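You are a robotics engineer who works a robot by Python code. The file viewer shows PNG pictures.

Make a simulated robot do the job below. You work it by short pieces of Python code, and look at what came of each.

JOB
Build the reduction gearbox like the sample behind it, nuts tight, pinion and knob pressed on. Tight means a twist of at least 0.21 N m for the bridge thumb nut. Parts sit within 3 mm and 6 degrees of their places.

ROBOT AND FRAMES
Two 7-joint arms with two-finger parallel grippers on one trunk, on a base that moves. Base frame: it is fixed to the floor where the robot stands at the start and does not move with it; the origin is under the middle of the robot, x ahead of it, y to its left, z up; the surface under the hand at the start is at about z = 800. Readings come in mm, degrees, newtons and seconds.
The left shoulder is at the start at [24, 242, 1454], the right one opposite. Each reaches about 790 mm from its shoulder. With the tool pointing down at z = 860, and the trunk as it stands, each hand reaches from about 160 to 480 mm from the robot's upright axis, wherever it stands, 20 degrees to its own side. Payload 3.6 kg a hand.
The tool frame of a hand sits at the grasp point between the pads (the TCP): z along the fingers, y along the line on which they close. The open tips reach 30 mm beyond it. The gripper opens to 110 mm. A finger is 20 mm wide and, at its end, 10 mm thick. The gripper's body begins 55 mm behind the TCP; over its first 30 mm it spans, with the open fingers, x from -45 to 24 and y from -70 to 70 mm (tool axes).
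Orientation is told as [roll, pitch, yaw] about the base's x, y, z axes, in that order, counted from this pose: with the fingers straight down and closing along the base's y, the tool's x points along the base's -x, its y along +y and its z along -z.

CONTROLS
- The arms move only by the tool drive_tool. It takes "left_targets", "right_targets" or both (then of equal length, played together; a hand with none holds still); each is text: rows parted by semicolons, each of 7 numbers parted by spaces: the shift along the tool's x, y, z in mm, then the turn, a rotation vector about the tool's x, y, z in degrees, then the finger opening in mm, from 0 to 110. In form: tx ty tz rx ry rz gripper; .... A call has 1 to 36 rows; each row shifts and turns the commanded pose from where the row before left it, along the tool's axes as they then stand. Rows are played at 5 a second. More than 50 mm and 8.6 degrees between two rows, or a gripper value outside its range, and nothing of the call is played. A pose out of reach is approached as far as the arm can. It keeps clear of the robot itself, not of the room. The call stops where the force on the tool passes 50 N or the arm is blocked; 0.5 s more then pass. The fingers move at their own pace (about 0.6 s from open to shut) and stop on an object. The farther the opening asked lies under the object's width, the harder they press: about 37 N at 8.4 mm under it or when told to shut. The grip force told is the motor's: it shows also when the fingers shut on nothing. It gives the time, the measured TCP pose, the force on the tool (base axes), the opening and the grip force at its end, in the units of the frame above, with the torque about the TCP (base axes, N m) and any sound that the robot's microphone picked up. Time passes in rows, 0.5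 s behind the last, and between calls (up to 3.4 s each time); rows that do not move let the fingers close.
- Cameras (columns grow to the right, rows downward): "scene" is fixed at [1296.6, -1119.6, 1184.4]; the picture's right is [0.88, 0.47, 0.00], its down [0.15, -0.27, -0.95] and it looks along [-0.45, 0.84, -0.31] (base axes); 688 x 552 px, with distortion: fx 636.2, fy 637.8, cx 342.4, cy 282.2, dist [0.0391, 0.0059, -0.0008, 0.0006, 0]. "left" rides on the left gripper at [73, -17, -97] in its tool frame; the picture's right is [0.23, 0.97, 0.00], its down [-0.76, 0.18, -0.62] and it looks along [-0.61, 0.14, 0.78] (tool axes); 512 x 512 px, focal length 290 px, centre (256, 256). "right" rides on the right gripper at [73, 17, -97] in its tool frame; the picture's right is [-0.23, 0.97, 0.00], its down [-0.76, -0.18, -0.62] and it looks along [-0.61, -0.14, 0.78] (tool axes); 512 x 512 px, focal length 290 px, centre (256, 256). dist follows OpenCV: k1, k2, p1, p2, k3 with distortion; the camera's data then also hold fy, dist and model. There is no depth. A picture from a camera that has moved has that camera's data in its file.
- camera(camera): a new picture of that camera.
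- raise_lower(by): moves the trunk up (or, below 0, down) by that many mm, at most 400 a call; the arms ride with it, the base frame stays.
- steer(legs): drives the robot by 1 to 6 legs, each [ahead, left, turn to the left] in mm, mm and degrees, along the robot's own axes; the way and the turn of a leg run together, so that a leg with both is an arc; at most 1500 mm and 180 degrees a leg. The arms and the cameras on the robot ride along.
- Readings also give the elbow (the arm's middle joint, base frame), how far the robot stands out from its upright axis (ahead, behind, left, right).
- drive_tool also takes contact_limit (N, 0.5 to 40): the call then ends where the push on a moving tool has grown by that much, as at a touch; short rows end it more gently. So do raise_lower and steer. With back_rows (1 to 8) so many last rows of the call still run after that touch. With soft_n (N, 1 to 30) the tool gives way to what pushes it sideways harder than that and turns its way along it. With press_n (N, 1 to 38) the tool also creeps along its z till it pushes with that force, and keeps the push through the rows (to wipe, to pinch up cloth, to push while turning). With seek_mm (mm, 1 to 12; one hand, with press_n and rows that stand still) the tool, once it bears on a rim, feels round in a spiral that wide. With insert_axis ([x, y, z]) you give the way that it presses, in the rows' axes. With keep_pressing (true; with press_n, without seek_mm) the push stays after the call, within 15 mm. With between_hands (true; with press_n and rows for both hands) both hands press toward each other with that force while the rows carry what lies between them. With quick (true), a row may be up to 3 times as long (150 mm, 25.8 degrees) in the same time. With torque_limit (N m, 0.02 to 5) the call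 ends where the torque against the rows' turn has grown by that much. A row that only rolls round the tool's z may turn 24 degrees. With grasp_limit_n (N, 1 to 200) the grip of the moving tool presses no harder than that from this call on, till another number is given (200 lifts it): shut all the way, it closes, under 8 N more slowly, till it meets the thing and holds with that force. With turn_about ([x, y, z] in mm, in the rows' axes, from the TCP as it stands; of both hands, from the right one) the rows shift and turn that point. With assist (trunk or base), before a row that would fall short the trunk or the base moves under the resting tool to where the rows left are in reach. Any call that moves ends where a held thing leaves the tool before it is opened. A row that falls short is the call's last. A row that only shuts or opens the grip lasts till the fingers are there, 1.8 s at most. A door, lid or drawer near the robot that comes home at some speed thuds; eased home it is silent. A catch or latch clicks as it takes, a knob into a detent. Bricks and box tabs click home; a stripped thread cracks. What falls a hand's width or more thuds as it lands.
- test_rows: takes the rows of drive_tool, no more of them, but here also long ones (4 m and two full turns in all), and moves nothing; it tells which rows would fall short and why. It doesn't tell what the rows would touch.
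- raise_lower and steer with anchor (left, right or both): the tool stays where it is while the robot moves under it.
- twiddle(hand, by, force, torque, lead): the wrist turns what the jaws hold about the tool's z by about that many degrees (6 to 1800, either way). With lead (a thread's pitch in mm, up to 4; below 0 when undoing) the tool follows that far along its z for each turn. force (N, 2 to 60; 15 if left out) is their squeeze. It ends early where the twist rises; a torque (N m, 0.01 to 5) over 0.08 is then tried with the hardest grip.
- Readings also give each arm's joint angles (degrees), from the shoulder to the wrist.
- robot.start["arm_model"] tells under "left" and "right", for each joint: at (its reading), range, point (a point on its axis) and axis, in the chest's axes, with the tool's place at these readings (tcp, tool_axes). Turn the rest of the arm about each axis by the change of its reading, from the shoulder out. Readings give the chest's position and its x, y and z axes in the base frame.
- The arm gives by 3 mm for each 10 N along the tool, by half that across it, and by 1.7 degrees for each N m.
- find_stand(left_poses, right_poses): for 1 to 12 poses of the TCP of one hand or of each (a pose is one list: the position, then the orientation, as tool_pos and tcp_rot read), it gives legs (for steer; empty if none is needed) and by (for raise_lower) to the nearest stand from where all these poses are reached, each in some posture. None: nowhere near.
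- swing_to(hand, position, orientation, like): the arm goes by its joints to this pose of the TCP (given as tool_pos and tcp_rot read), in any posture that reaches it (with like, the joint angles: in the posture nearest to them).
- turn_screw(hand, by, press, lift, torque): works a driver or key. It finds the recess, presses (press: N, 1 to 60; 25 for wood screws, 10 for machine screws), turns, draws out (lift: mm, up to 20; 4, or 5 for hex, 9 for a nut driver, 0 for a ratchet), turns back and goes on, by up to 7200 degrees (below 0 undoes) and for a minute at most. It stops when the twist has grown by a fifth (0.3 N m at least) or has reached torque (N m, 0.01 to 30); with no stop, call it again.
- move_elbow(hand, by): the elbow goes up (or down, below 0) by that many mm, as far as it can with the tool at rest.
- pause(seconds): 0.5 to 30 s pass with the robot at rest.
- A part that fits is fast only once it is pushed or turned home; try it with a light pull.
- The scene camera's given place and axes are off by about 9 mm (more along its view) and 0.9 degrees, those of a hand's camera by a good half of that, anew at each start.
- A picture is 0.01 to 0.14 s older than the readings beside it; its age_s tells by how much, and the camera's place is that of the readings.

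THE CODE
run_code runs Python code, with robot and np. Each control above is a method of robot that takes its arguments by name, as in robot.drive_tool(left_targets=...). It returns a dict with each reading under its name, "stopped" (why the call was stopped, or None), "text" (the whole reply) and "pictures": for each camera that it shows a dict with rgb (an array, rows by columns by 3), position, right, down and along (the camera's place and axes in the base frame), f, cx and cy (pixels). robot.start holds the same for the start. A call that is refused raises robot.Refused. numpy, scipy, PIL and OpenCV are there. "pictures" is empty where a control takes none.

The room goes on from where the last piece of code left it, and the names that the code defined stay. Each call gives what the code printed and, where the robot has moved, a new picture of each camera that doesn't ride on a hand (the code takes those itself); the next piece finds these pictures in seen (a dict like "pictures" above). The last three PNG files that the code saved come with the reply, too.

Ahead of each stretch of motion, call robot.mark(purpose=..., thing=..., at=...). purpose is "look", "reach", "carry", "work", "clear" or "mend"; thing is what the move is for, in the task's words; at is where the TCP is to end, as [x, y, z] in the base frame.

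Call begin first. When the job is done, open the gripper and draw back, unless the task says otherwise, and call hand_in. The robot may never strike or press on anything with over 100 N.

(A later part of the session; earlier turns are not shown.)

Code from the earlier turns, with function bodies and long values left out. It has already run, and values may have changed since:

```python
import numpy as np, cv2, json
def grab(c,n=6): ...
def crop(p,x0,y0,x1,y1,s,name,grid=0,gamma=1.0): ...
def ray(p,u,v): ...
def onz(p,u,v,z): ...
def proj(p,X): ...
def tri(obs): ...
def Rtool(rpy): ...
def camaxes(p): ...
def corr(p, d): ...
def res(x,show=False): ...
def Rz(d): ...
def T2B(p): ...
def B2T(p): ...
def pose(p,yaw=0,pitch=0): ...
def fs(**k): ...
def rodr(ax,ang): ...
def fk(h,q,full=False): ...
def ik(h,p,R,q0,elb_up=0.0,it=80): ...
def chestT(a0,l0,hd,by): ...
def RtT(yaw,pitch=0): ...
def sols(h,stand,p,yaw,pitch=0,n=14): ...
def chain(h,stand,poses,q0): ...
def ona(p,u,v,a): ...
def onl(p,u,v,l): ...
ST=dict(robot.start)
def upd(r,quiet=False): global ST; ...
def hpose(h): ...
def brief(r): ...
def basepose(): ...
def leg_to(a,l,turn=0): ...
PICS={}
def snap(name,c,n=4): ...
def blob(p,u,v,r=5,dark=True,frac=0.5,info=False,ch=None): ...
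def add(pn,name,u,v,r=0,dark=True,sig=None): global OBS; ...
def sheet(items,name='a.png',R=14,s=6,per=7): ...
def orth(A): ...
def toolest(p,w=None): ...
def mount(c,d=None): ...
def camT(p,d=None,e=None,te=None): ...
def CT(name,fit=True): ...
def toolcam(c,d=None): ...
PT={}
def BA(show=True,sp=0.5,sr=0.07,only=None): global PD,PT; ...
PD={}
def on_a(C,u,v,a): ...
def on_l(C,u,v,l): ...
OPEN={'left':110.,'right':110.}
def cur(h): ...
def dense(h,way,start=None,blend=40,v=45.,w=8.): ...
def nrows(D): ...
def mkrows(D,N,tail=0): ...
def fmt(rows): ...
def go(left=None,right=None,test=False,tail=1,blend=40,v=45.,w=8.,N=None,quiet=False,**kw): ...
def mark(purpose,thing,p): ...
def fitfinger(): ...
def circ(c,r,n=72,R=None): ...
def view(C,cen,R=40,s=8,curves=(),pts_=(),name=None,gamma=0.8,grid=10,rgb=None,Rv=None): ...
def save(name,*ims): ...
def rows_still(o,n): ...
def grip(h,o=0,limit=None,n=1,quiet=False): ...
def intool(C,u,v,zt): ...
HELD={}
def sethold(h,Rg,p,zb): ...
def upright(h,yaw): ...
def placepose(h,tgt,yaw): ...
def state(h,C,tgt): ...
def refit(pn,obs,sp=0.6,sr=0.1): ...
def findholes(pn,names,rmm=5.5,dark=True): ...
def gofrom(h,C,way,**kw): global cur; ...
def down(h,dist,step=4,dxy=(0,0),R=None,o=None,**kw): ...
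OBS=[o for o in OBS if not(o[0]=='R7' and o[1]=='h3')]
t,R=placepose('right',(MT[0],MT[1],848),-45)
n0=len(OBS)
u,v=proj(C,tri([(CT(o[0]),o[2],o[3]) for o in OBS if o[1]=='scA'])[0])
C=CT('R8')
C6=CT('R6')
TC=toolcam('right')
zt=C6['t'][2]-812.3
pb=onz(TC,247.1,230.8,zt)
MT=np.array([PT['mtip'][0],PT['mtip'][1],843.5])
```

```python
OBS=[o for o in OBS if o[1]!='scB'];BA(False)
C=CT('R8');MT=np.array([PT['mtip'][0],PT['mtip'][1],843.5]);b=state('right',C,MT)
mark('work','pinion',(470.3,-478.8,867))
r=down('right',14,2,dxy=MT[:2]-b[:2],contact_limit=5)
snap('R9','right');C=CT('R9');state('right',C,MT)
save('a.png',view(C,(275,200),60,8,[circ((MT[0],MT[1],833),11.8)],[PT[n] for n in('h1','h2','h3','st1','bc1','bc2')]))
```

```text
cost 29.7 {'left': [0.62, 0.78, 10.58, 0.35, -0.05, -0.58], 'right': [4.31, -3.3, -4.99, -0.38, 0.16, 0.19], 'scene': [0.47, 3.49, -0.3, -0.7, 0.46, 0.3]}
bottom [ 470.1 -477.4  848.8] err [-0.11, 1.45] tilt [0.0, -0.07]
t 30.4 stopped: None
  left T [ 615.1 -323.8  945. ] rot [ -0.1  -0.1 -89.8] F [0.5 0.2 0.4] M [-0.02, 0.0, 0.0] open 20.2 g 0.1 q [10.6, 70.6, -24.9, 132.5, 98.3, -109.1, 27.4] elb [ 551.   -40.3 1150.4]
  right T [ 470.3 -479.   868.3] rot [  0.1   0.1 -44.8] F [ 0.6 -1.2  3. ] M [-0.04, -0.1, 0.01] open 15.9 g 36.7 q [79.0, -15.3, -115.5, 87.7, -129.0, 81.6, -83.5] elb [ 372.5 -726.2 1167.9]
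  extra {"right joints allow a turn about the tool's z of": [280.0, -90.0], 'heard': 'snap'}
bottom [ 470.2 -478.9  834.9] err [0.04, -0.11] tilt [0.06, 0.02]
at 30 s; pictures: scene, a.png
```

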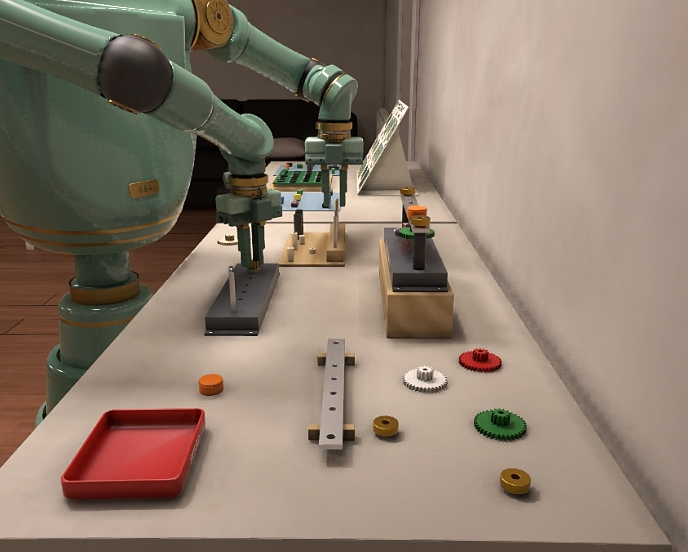

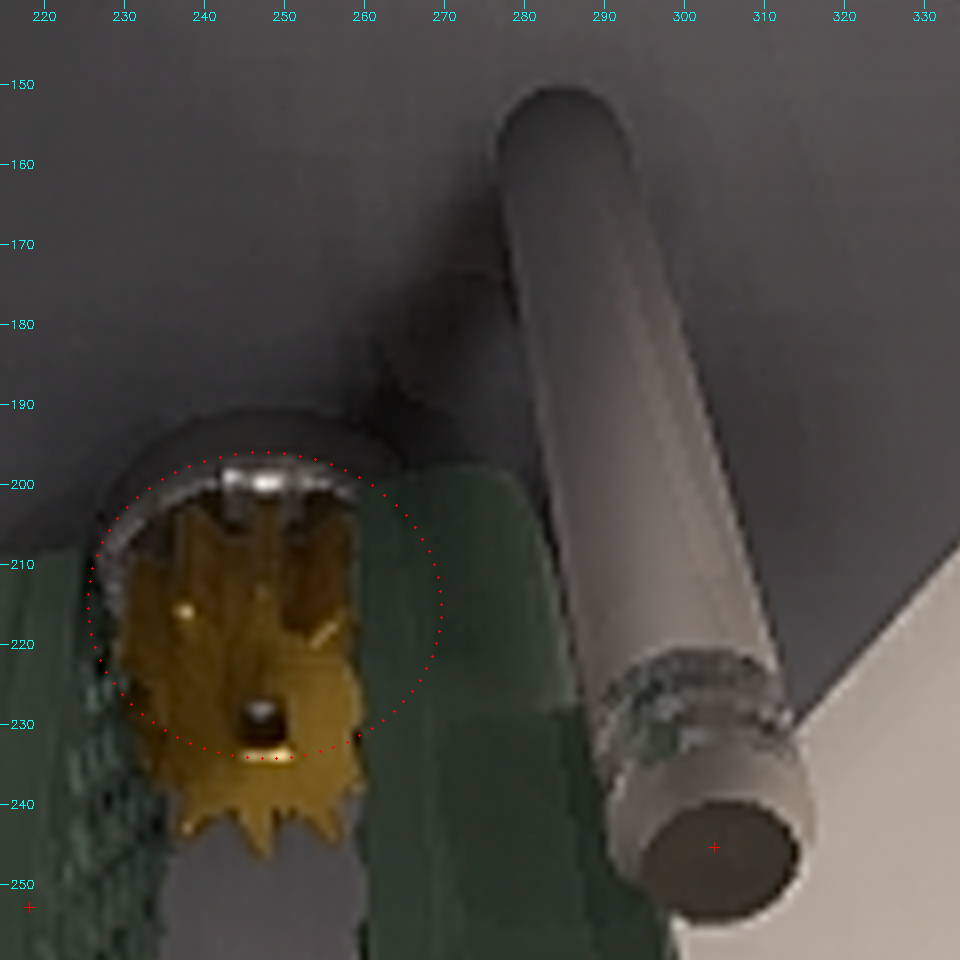

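```python
r=upd(robot.drive_tool(right_targets=rows_still(0,6),press_n=22));print(r['text'][-400:])
snap('R10','right');C=CT('R10');state('right',C,MT)
save('a.png',view(CT('R9'),(250,215),35,8),view(C,(250,215),35,8))
```

```text
t 31.8 stopped: None
  left T [ 613.5 -323.6  945.5] rot [  0.   -0.1 -89.8] F [ 0.6 -0.3 -1. ] M [0.04, 0.01, 0.05] open 20.2 g 0.2 q [10.6, 70.6, -24.9, 132.5, 98.3, -109.1, 27.4] elb [ 551.   -40.3 1150.4]
  right T [ 468.8 -477.3  867.4] rot [  0.   -0.1 -44.9] F [ 0.9 -2.2 20.9] M [-0.13, -0.01, 0.02] open 15.9 g 36.7 q [78.9, -15.5, -115.7, 87.4, -129.1, 81.5, -83.4] elb [ 372.8 -726.6 1168.7]
  extra {"right joints allow a turn about the tool's z of": [280.0, -90.0]}
 -115.7, 87.4, -129.1, 81.5, -83.4]
right_elbow: [659.5, -481.6, 1168.7]
right joints allow a turn about the tool's z of: [280.0, -90.0]
trunk travel left (down, up): [-377.0, 386.0]
robot x, y, heading: [349.0, -304.8, -7.8]
stands out: [395.0, 295.0, 607.0, 308.0]
chest position: [381.5, -310.4, 1263.3]
chest axes: [[0.9873, -0.1327, -0.0871], [0.1333, 0.9911, 0.0003], [0.0862, -0.0119, 0.9962]]
bottom [ 469.4 -477.3  833.7] err [-0.74, 1.47] tilt [0.17, -0.2]
at 32 s; pictures: scene, a.png
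```

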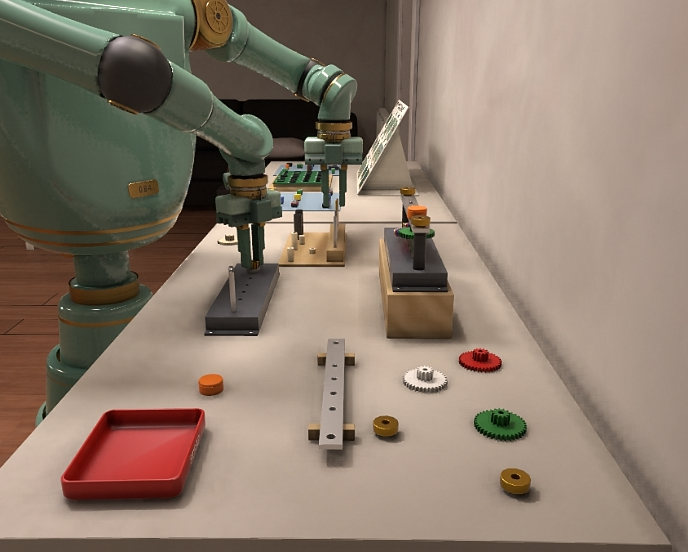

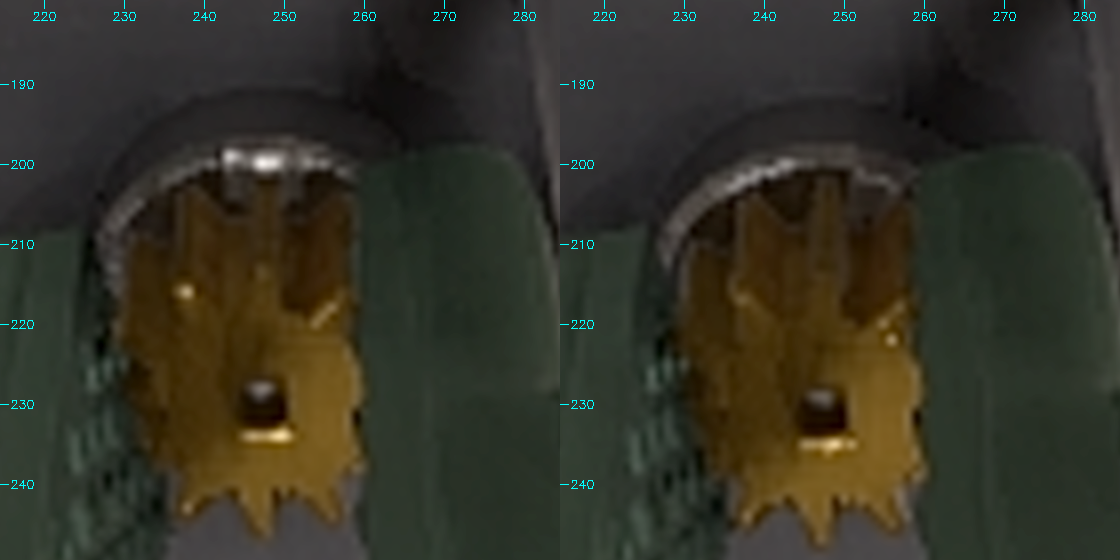

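```python
r=upd(robot.pause(seconds=0.5))
snap('L12','left');C=CT('L12')
print('s1 top',onz(C,256.3,191,894.3),'foot',onz(C,257.5,150,830.5))
save('a.png',view(C,(256,170),35,10,[circ((615.1,-323.8,830.5),2.5),circ((615.1,-323.8,892),2.5)]),view(C,(70,275),30,8))
```

```text
t 32.3 stopped: None
  left T [ 613.6 -323.5  945.6] rot [  0.   -0.1 -89.8] F [-0.6 -0.5  0.2] M [0.01, 0.0, 0.0] open 20.2 g 0.1 q [10.6, 70.6, -24.9, 132.5, 98.3, -109.1, 27.4] elb [ 551.   -40.3 1150.4]
  right T [ 468.8 -477.3  867.4] rot [  0.   -0.1 -44.9] F [-0.  -2.7 20.1] M [-0.09, -0.04, -0.02] open 15.9 g 37.4 q [78.9, -15.5, -115.6, 87.4, -129.1, 81.5, -83.4] elb [ 372.8 -726.6 1168.7]
s1 top [ 614.1 -323.7  894.3] foot [ 614.4 -323.3  830.5]
at 32 s; pictures: scene, a.png
```

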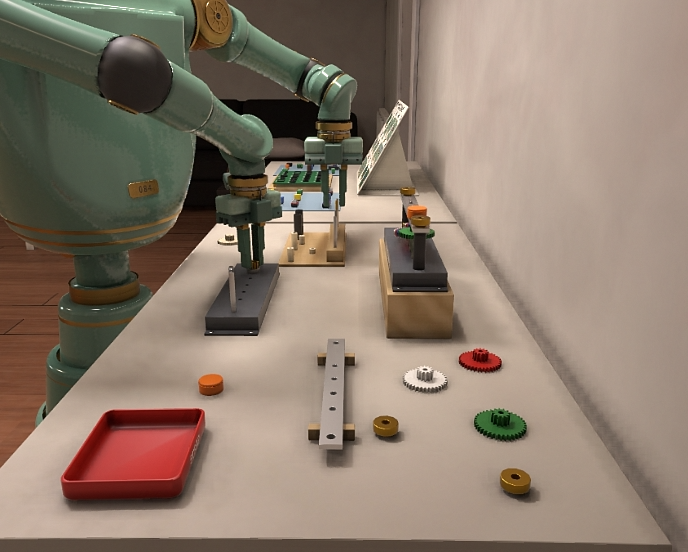

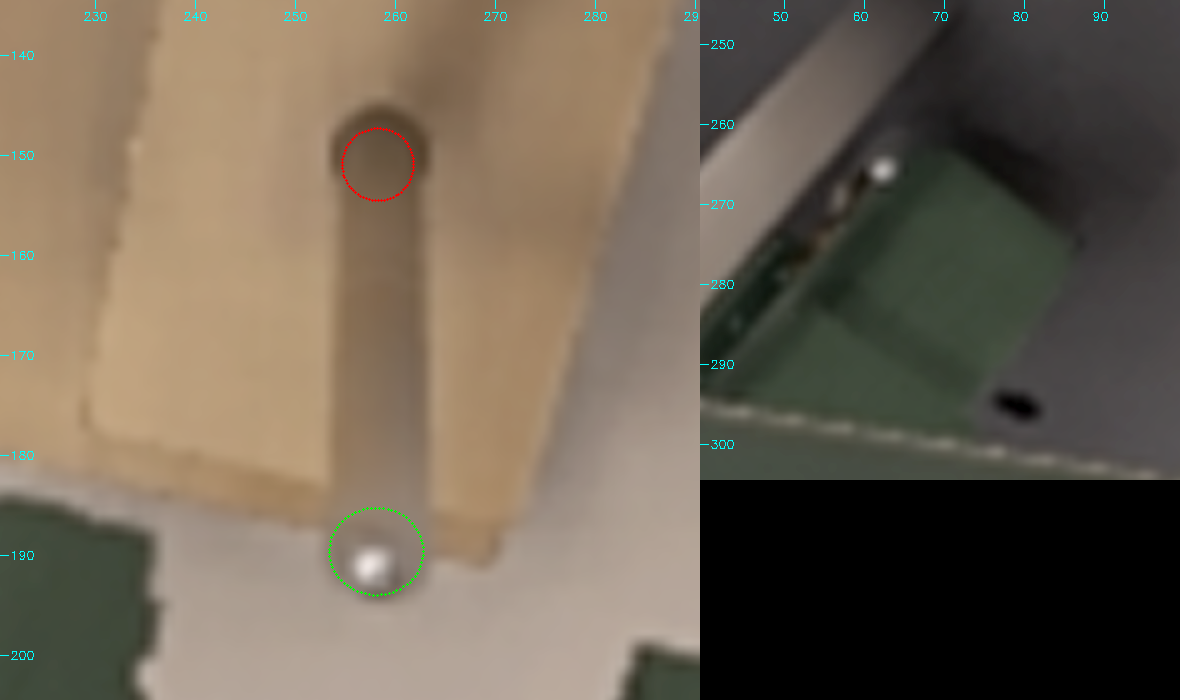

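```python
def release(h,o,ease=0):
    rows=([[0,0,-ease,0,0,0,OPEN[h]]] if ease else [])+[[0]*6+[o]]
    r=robot.drive_tool(**{h+'_targets':fmt(rows)});OPEN[h]=float(o);return upd(r,True)
mark('clear','pinion',(520,-860,970))
r=release('right',30,5);brief(r)
t,R=cur('right')
mark('reach','steel shaft',(615,-323.7,897))
go(right=[((t[0],t[1],945),R,30),((520,-860,970),-45,40)],left=[((615,-323.7,897),-90,16)],blend=35)
snap('L13','left');C=CT('L13');print(C['t'])
save('a.png',view(C,(256,215),60,6,[circ((615.1,-323.8,830.5),2.5),circ((615.1,-323.8,892),2.5)]),view(C,(50,320),40,6))
```

```text
t 33.0 stopped: None
  left T [ 614.2 -323.6  946.1] rot [  0.   -0.1 -89.8] F [ 0.6  1.3 -0.2] M [0.0, 0.0, 0.02] open 20.2 g 0.1 q [10.6, 70.7, -24.9, 132.6, 98.4, -109.1, 27.4] elb [ 551.   -40.3 1150.4]
  right T [ 469.2 -477.7  864.6] rot [ -0.1   0.  -44.9] F [ 0.3  0.8 -0.1] M [0.01, 0.0, -0.02] open 29.5 g 0.0 q [78.7, -15.5, -115.9, 87.2, -129.0, 81.2, -83.5] elb [ 371.  -727.1 1165.9]
  extra {"right joints allow a turn about the tool's z of": [280.0, -90.0]}
rows 13 t 36.4 stopped: None
  left T [ 614.2 -324.6  898.5] rot [  0.    0.2 -90.2] F [-0.3  0.1 -0.1] M [-0.01, -0.04, -0.03] open 16.4 g 0.1 q [6.8, 65.4, -27.3, 127.2, 88.5, -105.1, 22.0] elb [ 537.6  -47.2 1121.3]
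  right T [ 518.7 -859.2  970.6] rot [ -0.3  -0.1 -45.2] F [-0.4 -0.4 -1.1] M [-0.01, 0.02, 0.0] open 40.2 g 0.1 q [97.8, 26.7, -113.7, 81.8, -107.2, 80.8, -138.8] elb [ 256.5 -924.  1266.2]
  extra {"left joints allow a turn about the tool's z of": [190.0, -150.0], "right joints allow a turn about the tool's z of": [330.0, -30.0]}
[ 615.1 -324.4  898.1]
at 36 s; pictures: scene, a.png
```

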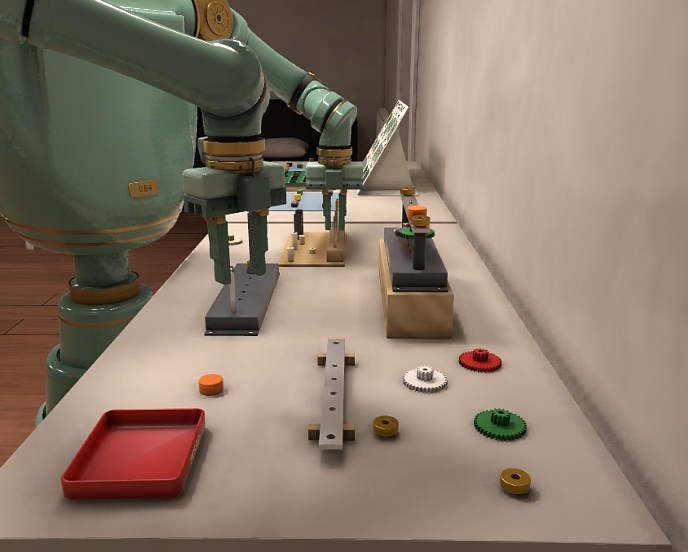

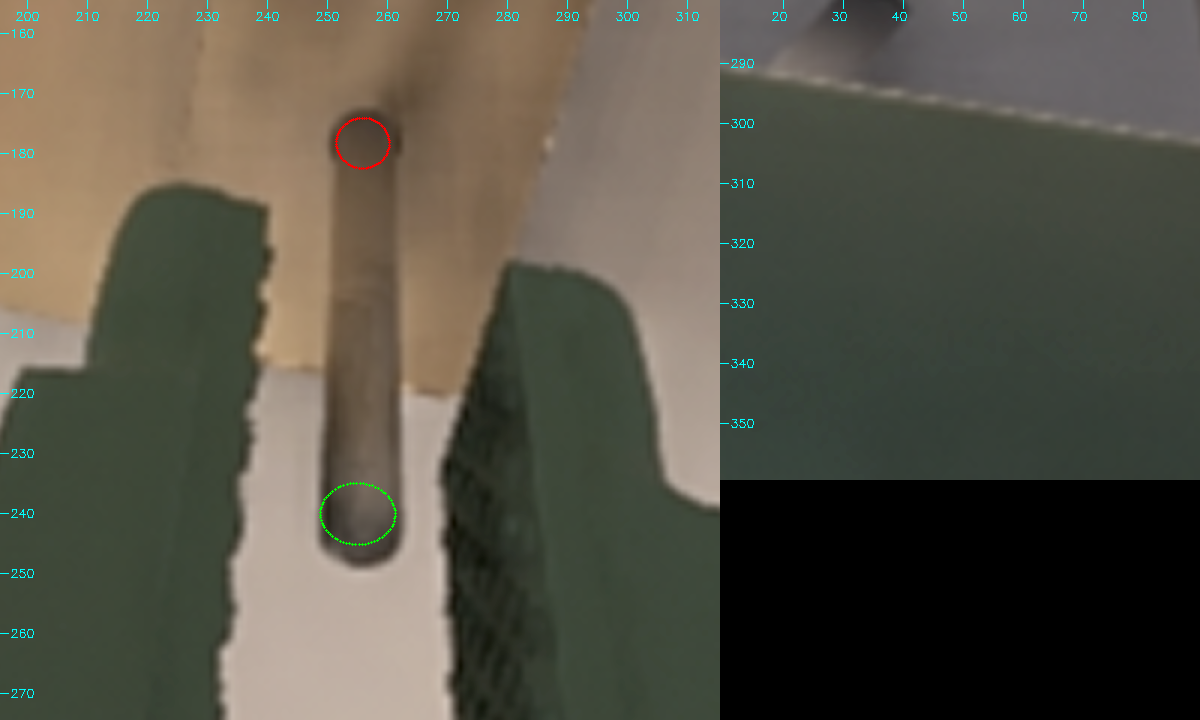

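```python
grip('left',0,25)
snap('L14','left')
t,R=cur('left');H1=PT['h1']
mark('carry','steel shaft',(H1[0],H1[1],895))
way=[((t[0],t[1],965),R),((535,-505,965),R),((H1[0],H1[1],950),R)]
r=go(left=way,test=True,blend=25)
if 'every row' in r['text'] and ST['left_opening']<7:
    go(left=way,blend=25)
    snap('L15','left');C=CT('L15');print(C['t'])
    save('a.png',view(CT('L14'),(256,205),55,5),view(C,(256,185),75,5,[],[PT[n] for n in('h1','h2','h3','h4')]))
    crop(PICS['L15'],0,0,512,400,2,'b.png',20)
```

```text
t 38.2 stopped: None
  left T [ 613.8 -324.4  898.3] rot [  0.2   0.1 -90.1] F [1.2 0.8 0.1] M [-0.0, -0.1, 0.0] open 4.9 g 22.8 q [6.6, 65.5, -27.3, 127.4, 88.1, -104.9, 22.1] elb [ 534.5  -46.7 1125.3]
  right T [ 518.8 -859.   970.5] rot [ -0.3  -0.1 -45.2] F [ 0.4 -0.1 -0.2] M [0.0, -0.01, -0.02] open 40.2 g 0.1 q [97.8, 26.7, -113.7, 81.9, -107.2, 80.8, -138.7] elb [ 256.5 -924.  1266.2]
  extra {"left joints allow a turn about the tool's z of": [190.0, -150.0]}
10 every row is in reach
rows 10 t 41.3 stopped: None
  left T [ 470.  -514.   949.7] rot [  0.    0.2 -90.1] F [ 0.8  0.5 -0.3] M [0.02, 0.01, -0.03] open 4.9 g 22.3 q [48.9, 30.0, -70.8, 130.5, 108.8, -140.0, 85.8] elb [ 595.2 -265.9 1065.6]
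  right T [ 518.7 -859.2  970.5] rot [ -0.3  -0.1 -45.2] F [-0.6 -0.3 -0.9] M [-0.03, 0.01, -0.02] open 40.2 g 0.2 q [97.8, 26.7, -113.7, 81.9, -107.2, 80.9, -138.7] elb [ 256.5 -924.  1266.2]
  extra {"left joints allow a turn about the tool's z of": [270.0, -90.0]}
[ 470.1 -514.5  949.9]
at 41 s; pictures: scene, a.png, b.png
```

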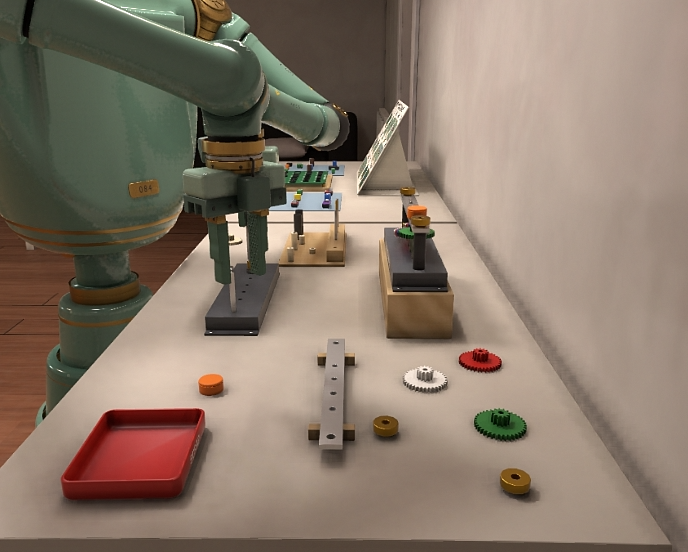

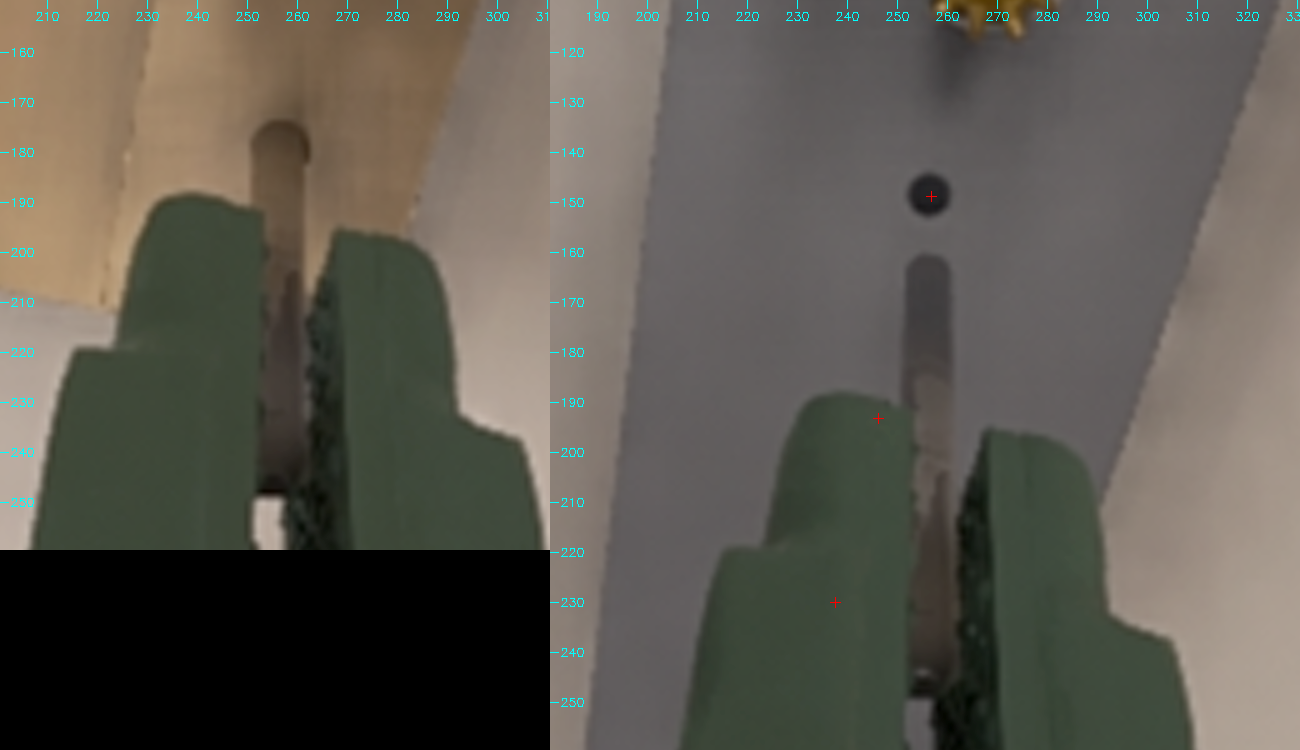

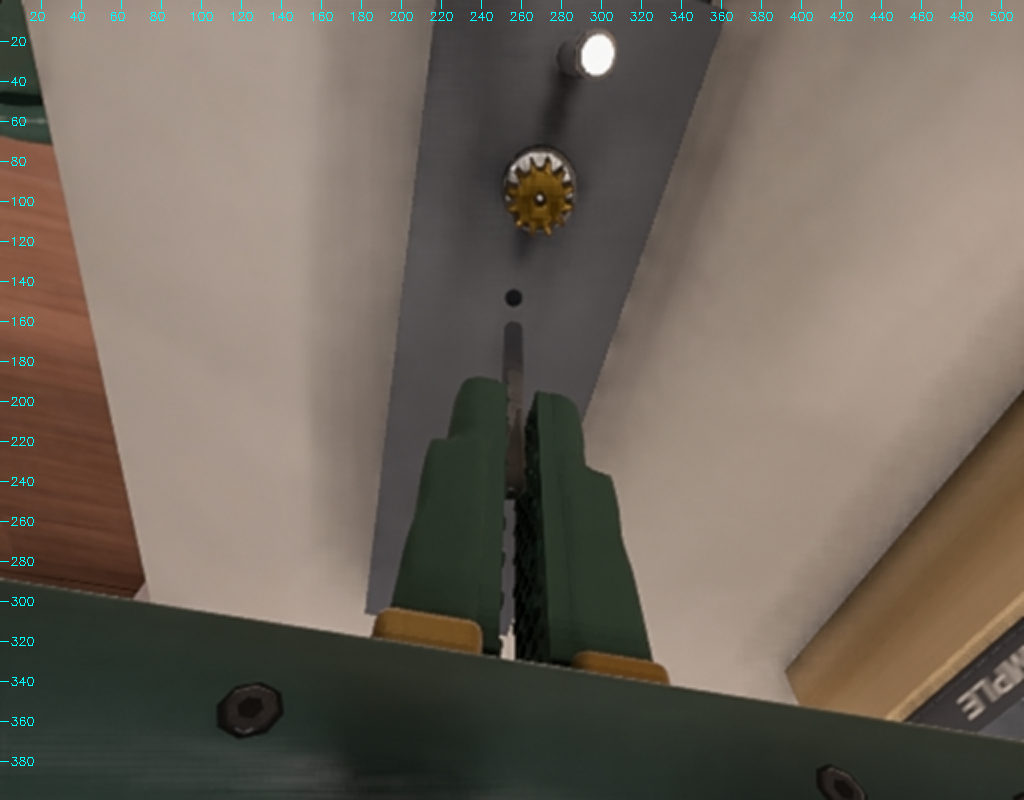

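```python
def TCof(pn):
    TC=toolcam(PICS[pn]['cam']);TC['rgb']=PICS[pn]['rgb'];TC['cam']=PICS[pn]['cam'];return TC
n0=len(OBS)
add('L15','h1',256.3,148.4,7);add('L15','st1',298.3,26.3,14,False)
C=refit('L15',[(o[1],np.array(o[2:4])) for o in OBS if o[0]=='L15'])
C14=CT('L14');T14=TCof('L14');T15=TCof('L15');zt=C14['t'][2]
foot=onz(T14,256.6,179.2,zt-830.5);top=onz(T14,255.3,243.2,zt-893.5);print('foot',foot,'top',top,'vertical',C14['R'].T@[0,0,-67])
d=(foot-top)/(foot-top)[2]
ax=lambda z:top+d*(z-top[2])
save('a.png',view(T14,(256,179),14,16,[circ(foot,3.0),circ(foot,2.5)]),view(T15,(256,243),14,16,[circ(top,2.5)]),view(T15,(256,158),14,16,[circ(ax(88),2.5),circ(ax(93),1.5)]))
```

```text
L15 pose corr [0.34, -0.46, -0.36, 0.03, 0.0, -0.02] res px [0.0, -0.2, 0.0, 0.1]
foot [ 0.1  0.4 67.5] top [0.3 0.1 4.5] vertical [-0.1 -0.3 67. ]
at 41 s; pictures: a.png
```

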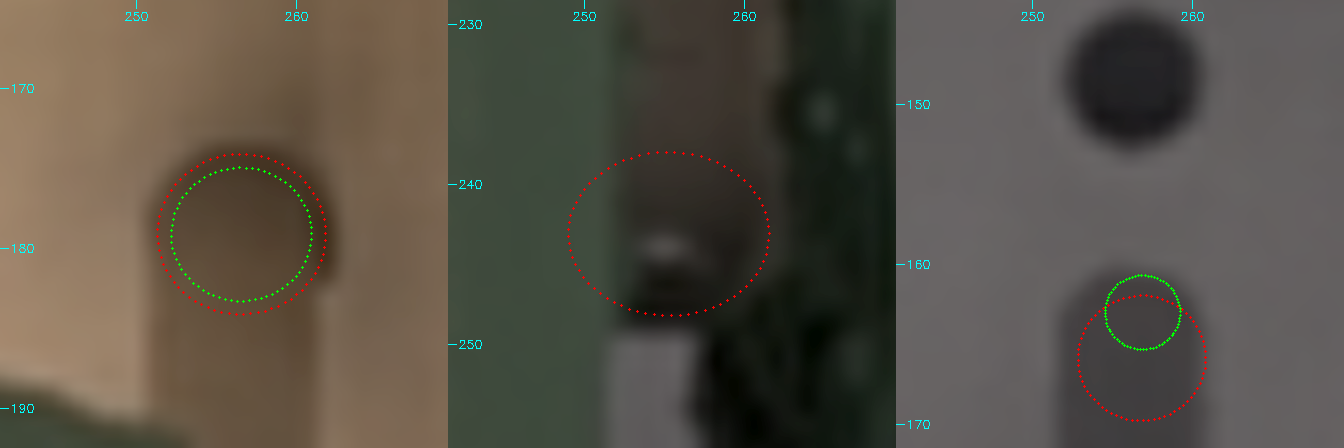

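```python
ZB=825.4
HELD['left']=dict(d=np.array([-0.002,0,1.]),b=np.array([0.1,0.1,92.5]))
state('left',C,H1)
t,R=placepose('left',(H1[0],H1[1],ZB+6),-90)
gofrom('left',C,[(t,R)],v=20)
snap('L16','left');C=CT('L16');state('left',C,H1)
u,v=proj(C,PT['st1']);add('L16','st1',u,v,15,False)
C=refit('L16',[(o[1],np.array(o[2:4])) for o in OBS if o[0]=='L16']);state('left',C,H1)
save('a.png',view(C,(256,162),20,16,[circ(H1,3.15)]),view(C,(275,90),80,4,[],[PT['st1'],(470.2,-478.8,846)]))
```

```text
bottom [ 470.6 -514.5  857.1] err [-0.03, 0.94] tilt [0.01, 0.11]
rows 4 t 42.6 stopped: None
  left T [ 471.2 -516.   922.8] rot [  0.    0.1 -90.2] F [-0.4 -0.7 -0.6] M [0.01, -0.0, 0.06] open 4.9 g 22.7 q [42.5, 29.2, -68.5, 127.5, 101.5, -139.1, 79.9] elb [ 576.6 -257.7 1044. ]
  right T [ 518.7 -859.1  970.5] rot [ -0.3  -0.1 -45.2] F [ 0.5  0.3 -0.6] M [0.01, -0.0, -0.01] open 40.2 g 0.1 q [97.7, 26.6, -113.7, 81.8, -107.2, 80.8, -138.7] elb [ 257.9 -919.5 1266. ]
  extra {"left joints allow a turn about the tool's z of": [260.0, -90.0]}
bottom [ 471.6 -515.5  830.8] err [0.94, -0.14] tilt [0.07, 0.02]
L16 pose corr [0.07, -0.85, -0.03, -0.01, -0.0, -0.0] res px [-0.0, 0.0]
bottom [ 471.6 -516.4  830.8] err [1.01, -1.01] tilt [0.07, 0.01]
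at 43 s; pictures: scene, a.png
```

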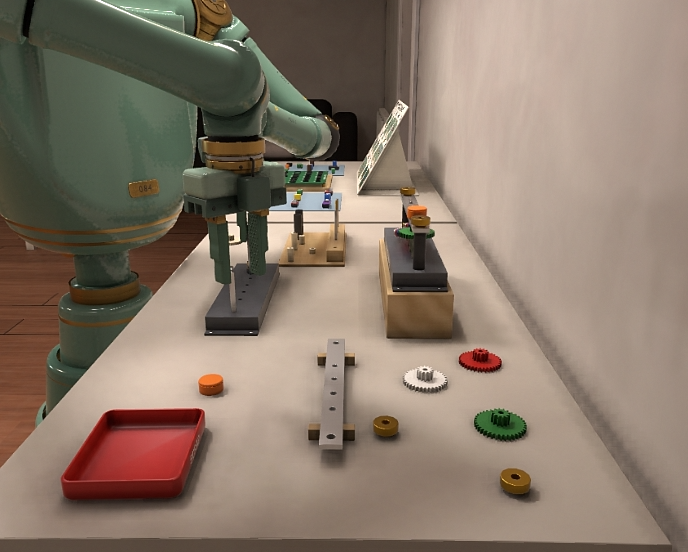

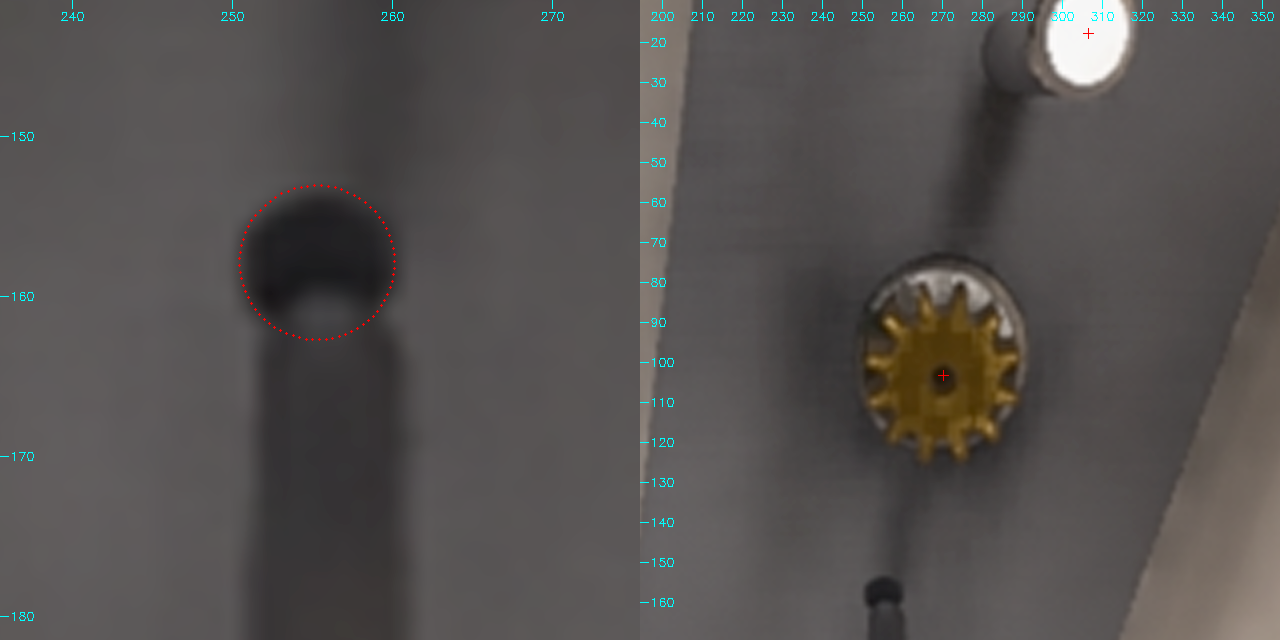

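```python
r=down('left',30,3,dxy=(-1.0,0.7),contact_limit=6)
snap('L17','left');C=CT('L17');state('left',C,H1)
save('a.png',view(C,(256,180),50,8,[circ(H1,3.15)]))
```

```text
t 45.1 stopped: None
  left T [ 469.6 -515.4  895.8] rot [  0.3   0.3 -90.2] F [1.5 0.1 2.9] M [0.04, -0.07, 0.02] open 4.9 g 22.9 q [36.1, 28.2, -66.3, 124.5, 93.4, -137.1, 73.3] elb [ 552.8 -245.7 1024.7]
  right T [ 518.7 -858.9  970.8] rot [ -0.3  -0.1 -45.2] F [-0.1  0.2 -0.3] M [0.0, 0.03, 0.0] open 40.2 g 0.0 q [97.8, 26.7, -113.7, 81.9, -107.2, 80.9, -138.7] elb [ 257.  -918.6 1265.6]
  extra {"left joints allow a turn about the tool's z of": [250.0, -100.0]}
bottom [ 470.2 -514.5  803.1] err [-0.46, 0.87] tilt [0.28, 0.14]
at 45 s; pictures: scene, a.png
```

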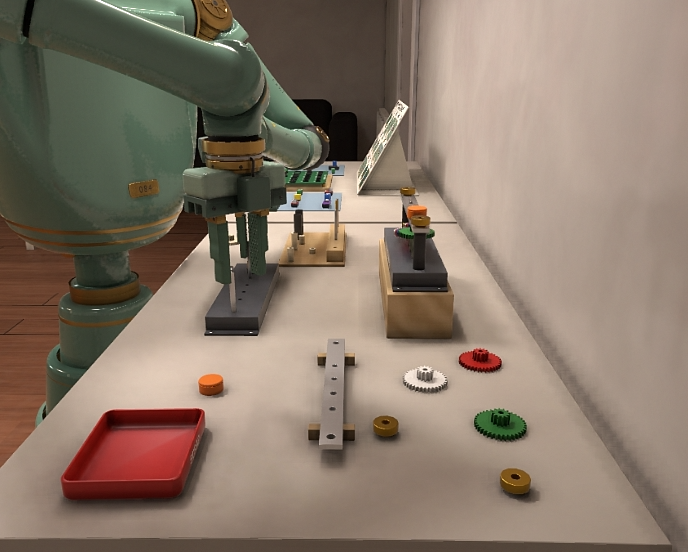

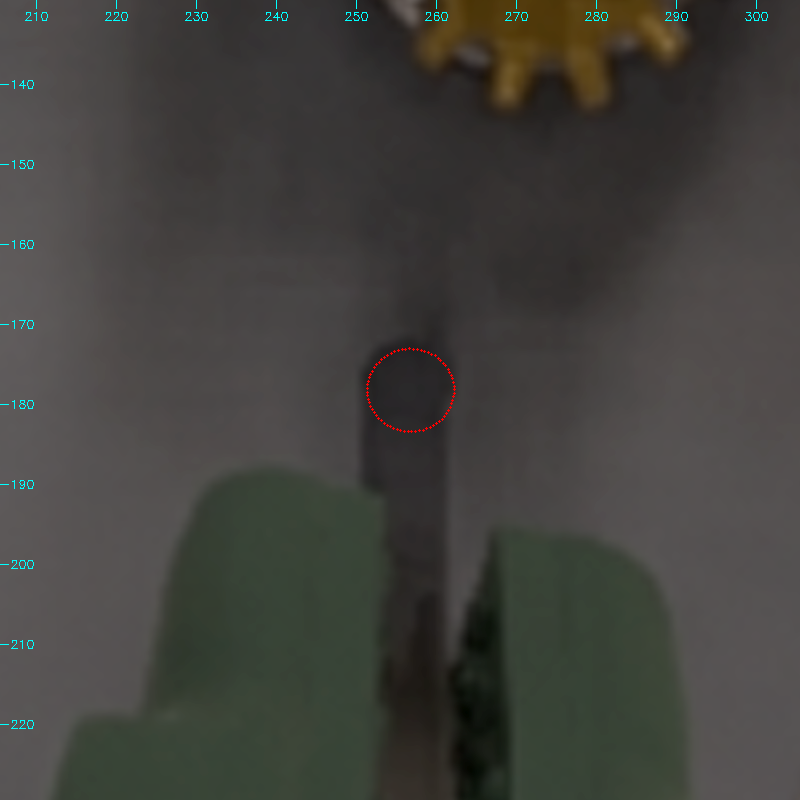

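```python
def to_pick(h,thing,p,o,zc,yaw=-90,via=(),o_rel=None,last=None,ease=0,blend=30):
    """let go, rise to zc, go over p and down to it"""
    t,R=cur(h)
    if o_rel:
        mark('clear',last,(t[0],t[1],zc));release(h,o_rel,ease);t,R=cur(h)
    mark('reach',thing,p)
    way=[((t[0],t[1],zc),R,OPEN[h])]+[(v,yaw,o) for v in via]+[((p[0],p[1],zc),yaw,o),(p,yaw,o)]
    r=go(**{h:way},test=True,blend=blend)
    assert 'every row' in r['text']
    return go(**{h:way},blend=blend)
to_pick('left','steel shaft',(615,-264,898),18,955,o_rel=16,last='steel shaft',blend=22)
snap('L18','left');C=CT('L18');print(C['t'])
save('a.png',view(C,(256,212),45,9,[circ((615.1,-264,830.5),3),circ((615.1,-264,893),3)]))
```

```text
11 every row is in reach
rows 11 t 48.4 stopped: None
  left T [ 612.7 -261.9  896. ] rot [ -0.2  -0.4 -89.8] F [ 0.9 -0.   0.1] M [0.02, -0.03, 0.01] open 17.0 g 0.0 q [-4.5, 86.1, -27.9, 128.5, 82.8, -75.3, 11.4] elb [ 545.8  -17.4 1227.3]
  right T [ 518.7 -859.1  970.7] rot [ -0.3  -0.1 -45.2] F [-0.8  0.  -0.1] M [0.0, -0.01, 0.02] open 40.2 g 0.1 q [97.7, 26.6, -113.7, 81.8, -107.2, 80.8, -138.7] elb [ 253.  -919.  1265.9]
  extra {"left joints allow a turn about the tool's z of": [180.0, -160.0]}
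[ 613.2 -262.2  896.1]
at 48 s; pictures: scene, a.png
```

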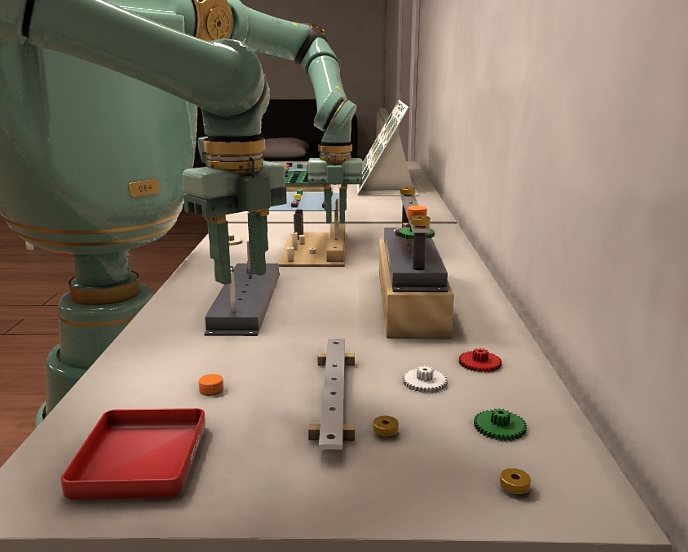

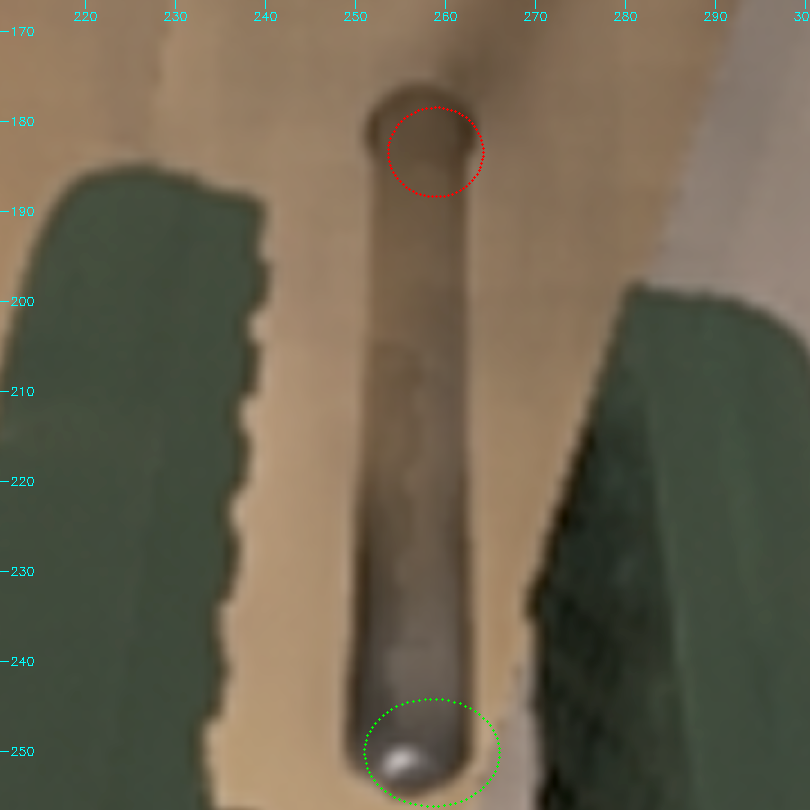

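```python
def grip_shift(h,dy,limit=None,dx=0,dz=0):
    rows=[[dx,dy,dz,0,0,0,OPEN[h]]] if max(abs(dx),abs(dy),abs(dz))>1e-6 else []
    rows+=[[0]*6+[0]]
    kw={'grasp_limit_n':limit} if limit else {}
    r=robot.drive_tool(**{h+'_targets':fmt(rows)},**kw);OPEN[h]=0.;return upd(r)
def carry(h,thing,way,final,blend=25):
    mark('carry',thing,final)
    r=go(**{h:way},test=True,blend=blend);assert 'every row' in r['text']
    return go(**{h:way},blend=blend)
def shaft_take(pn0,foot_uv,top_uv,ztop,H,pn1,thing='steel shaft',via=()):
    C=CT(pn0);T=TCof(pn0);zt=C['t'][2]
    foot=onz(T,*foot_uv,zt-830.5);top=onz(T,*top_uv,zt-ztop+1);print('foot',foot,'top',top,'vertical',C['R'].T@[0,0,-65])
    dy=top[1]-0.1
    grip_shift('left',dy if abs(dy)>0.8 else 0,25)
    snap(pn1+'g','left');C=CT(pn1+'g');assert 3<ST['left_opening']<7
    d=C['R'].T@[0,0,-1.];d[1]=0;zb=zt-805.5
    HELD['left']=dict(d=d/np.linalg.norm(d),b=np.array([foot[0]+d[0]*(zb-foot[2]),0.1,zb]))
    t,R=cur('left');tp,Rp=placepose('left',(H[0],H[1],ZB+7),-90)
    way=[((t[0],t[1],968),R)]+[(v,Rp) for v in via]+[((535,H[1]+8,960),Rp),((tp[0],tp[1],955),Rp),(tp,Rp)]
    carry('left',thing,way,(H[0],H[1],895),blend=22)
    snap(pn1,'left');C=CT(pn1);state('left',C,H);T=TCof(pn1);b=HELD['left']['b']
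    save('a.png',view(C,(256,162),20,16,[circ(H,3.15)]),view(T,(256,162),20,16,[circ(b-[0,0,0],1.7),circ(b-[0,0,3],3)]))
    crop(PICS[pn1],130,0,400,260,3,'b.png',20)
shaft_take('L18',(257.1,181.5),(256.1,248.3),894.3,PT['h2'],'L19')
```

```text
foot [-0.4  0.8 65.6] top [-0.9  0.7  2.8] vertical [ 0.5  0.1 65. ]
t 49.6 stopped: None
  left T [ 614.6 -263.6  896.1] rot [  0.3  -0.4 -89.8] F [ 2.9 -0.2  0.1] M [-0.0, -0.12, 0.0] open 4.9 g 22.9 q [-4.4, 85.8, -28.0, 128.7, 82.3, -75.9, 11.9] elb [ 543.1  -18.  1223.7]
  right T [ 518.9 -858.9  970.6] rot [ -0.3  -0.1 -45.2] F [-0.2  0.1  0. ] M [-0.0, -0.02, 0.01] open 40.2 g 0.1 q [97.7, 26.6, -113.7, 81.8, -107.2, 80.8, -138.7] elb [ 253.  -919.  1265.9]
  extra {"left joints allow a turn about the tool's z of": [180.0, -160.0]}
12 every row is in reach
rows 12 t 52.5 stopped: None
  left T [ 469.7 -549.7  921.6] rot [ -0.4  -0.3 -90.1] F [ 0.3  0.3 -0.1] M [0.01, -0.02, 0.01] open 4.9 g 22.9 q [44.3, 23.7, -68.7, 121.7, 101.2, -138.7, 78.9] elb [ 576.2 -287.7 1037.8]
  right T [ 518.7 -859.2  970.5] rot [ -0.2  -0.1 -45.2] F [-0.9 -0.4 -0.1] M [-0.02, 0.0, -0.01] open 40.2 g 0.0 q [97.9, 26.7, -113.7, 81.9, -107.2, 80.9, -138.7] elb [ 255.6 -919.7 1266.3]
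  extra {"left joints allow a turn about the tool's z of": [260.0, -90.0]}
bottom [ 468.3 -550.2  831.5] err [-2.32, 1.34] tilt [-0.43, 0.06]
at 53 s; pictures: scene, a.png, b.png
```

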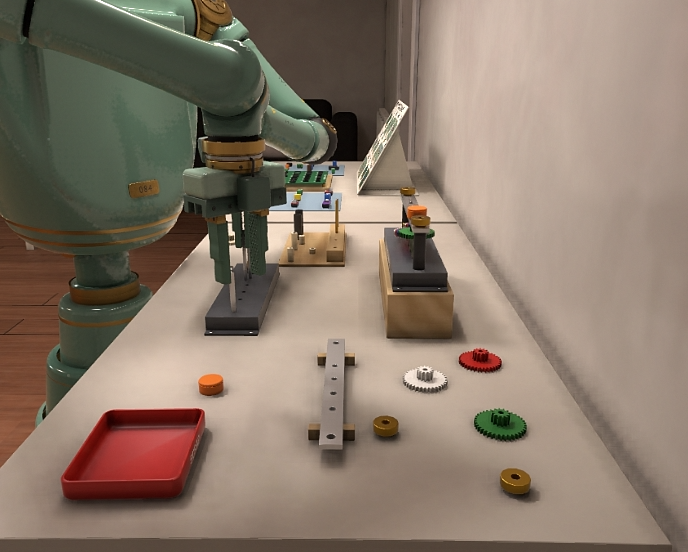

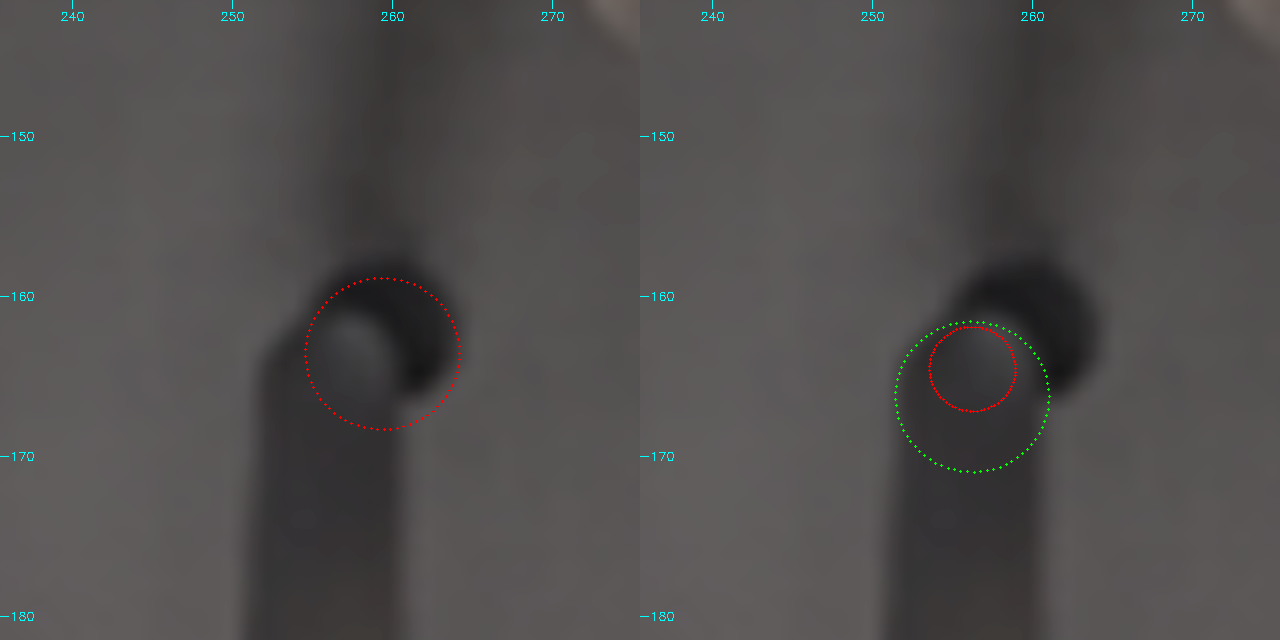

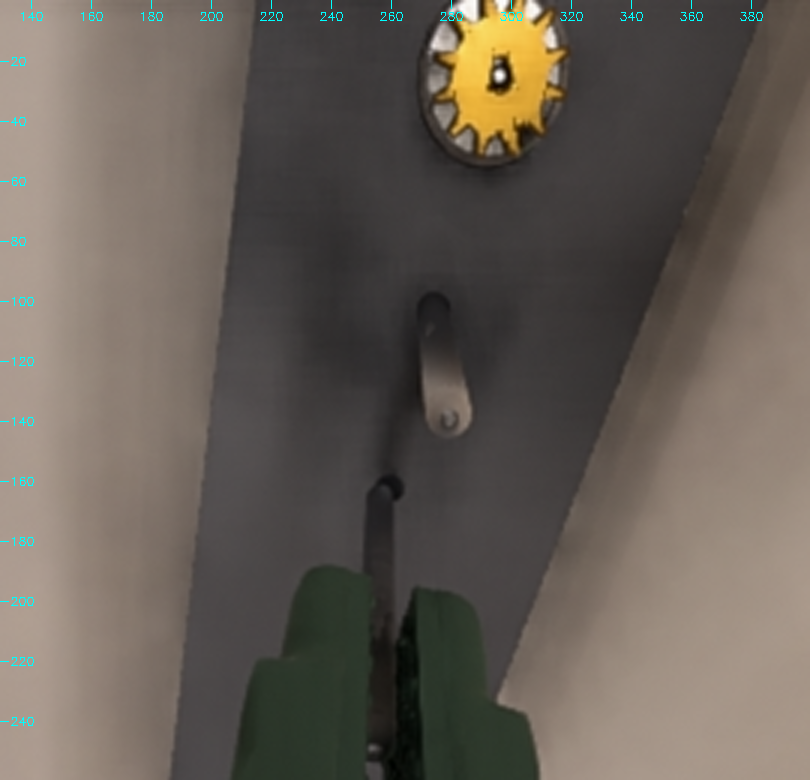

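```python
def shaft_insert(pn,uv,H,extra=3.5):
    C=CT(pn);hw=onz(C,*uv,ZB);b=state('left',C,hw);print('hole seen at',hw)
    r=down('left',b[2]-803+extra,3,dxy=hw[:2]-b[:2],contact_limit=6)
    snap(pn+'i','left');C=CT(pn+'i');b=state('left',C,H);return b
b=shaft_insert('L19',(259.4,162.2),PT['h2'])
save('a.png',view(CT('L19i'),(256,180),50,6,[circ(PT['h2'],3.15)]))
```

```text
bottom [ 468.3 -550.2  831.5] err [-2.05, 0.28] tilt [-0.43, 0.06]
hole seen at [ 470.4 -550.5  825.4]
t 55.7 stopped: stopped in row 12 (left hand): the force on the tool changed by as much as was asked; the commanded pose now lies on the row's line, as far along as the tool got
  left T [ 472.2 -550.7  895.5] rot [ -0.5  -0.3 -90.1] F [-1.4  0.8  2.6] M [0.04, 0.03, -0.02] open 4.9 g 22.2 q [38.6, 22.9, -66.3, 117.9, 92.9, -135.6, 71.1] elb [ 554.5 -279.7 1019.8]
  right T [ 518.5 -858.8  970.7] rot [ -0.2  -0.1 -45.2] F [ 0.8 -0.1  0.4] M [0.01, -0.02, -0.01] open 40.2 g 0.0 q [97.8, 26.7, -113.7, 81.9, -107.2, 80.9, -138.7] elb [ 255.6 -919.7 1266.3]
  extra {"left joints allow a turn about the tool's z of": [240.0, -100.0], 'stopped in row 12 (left hand)': "the force on the tool changed by as much as was asked; the commanded pose now lies on the row's line, as far along as the tool got"}
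bottom [ 471.  -551.5  804. ] err [0.35, 0.01] tilt [-0.48, 0.07]
at 56 s; pictures: scene, a.png
```

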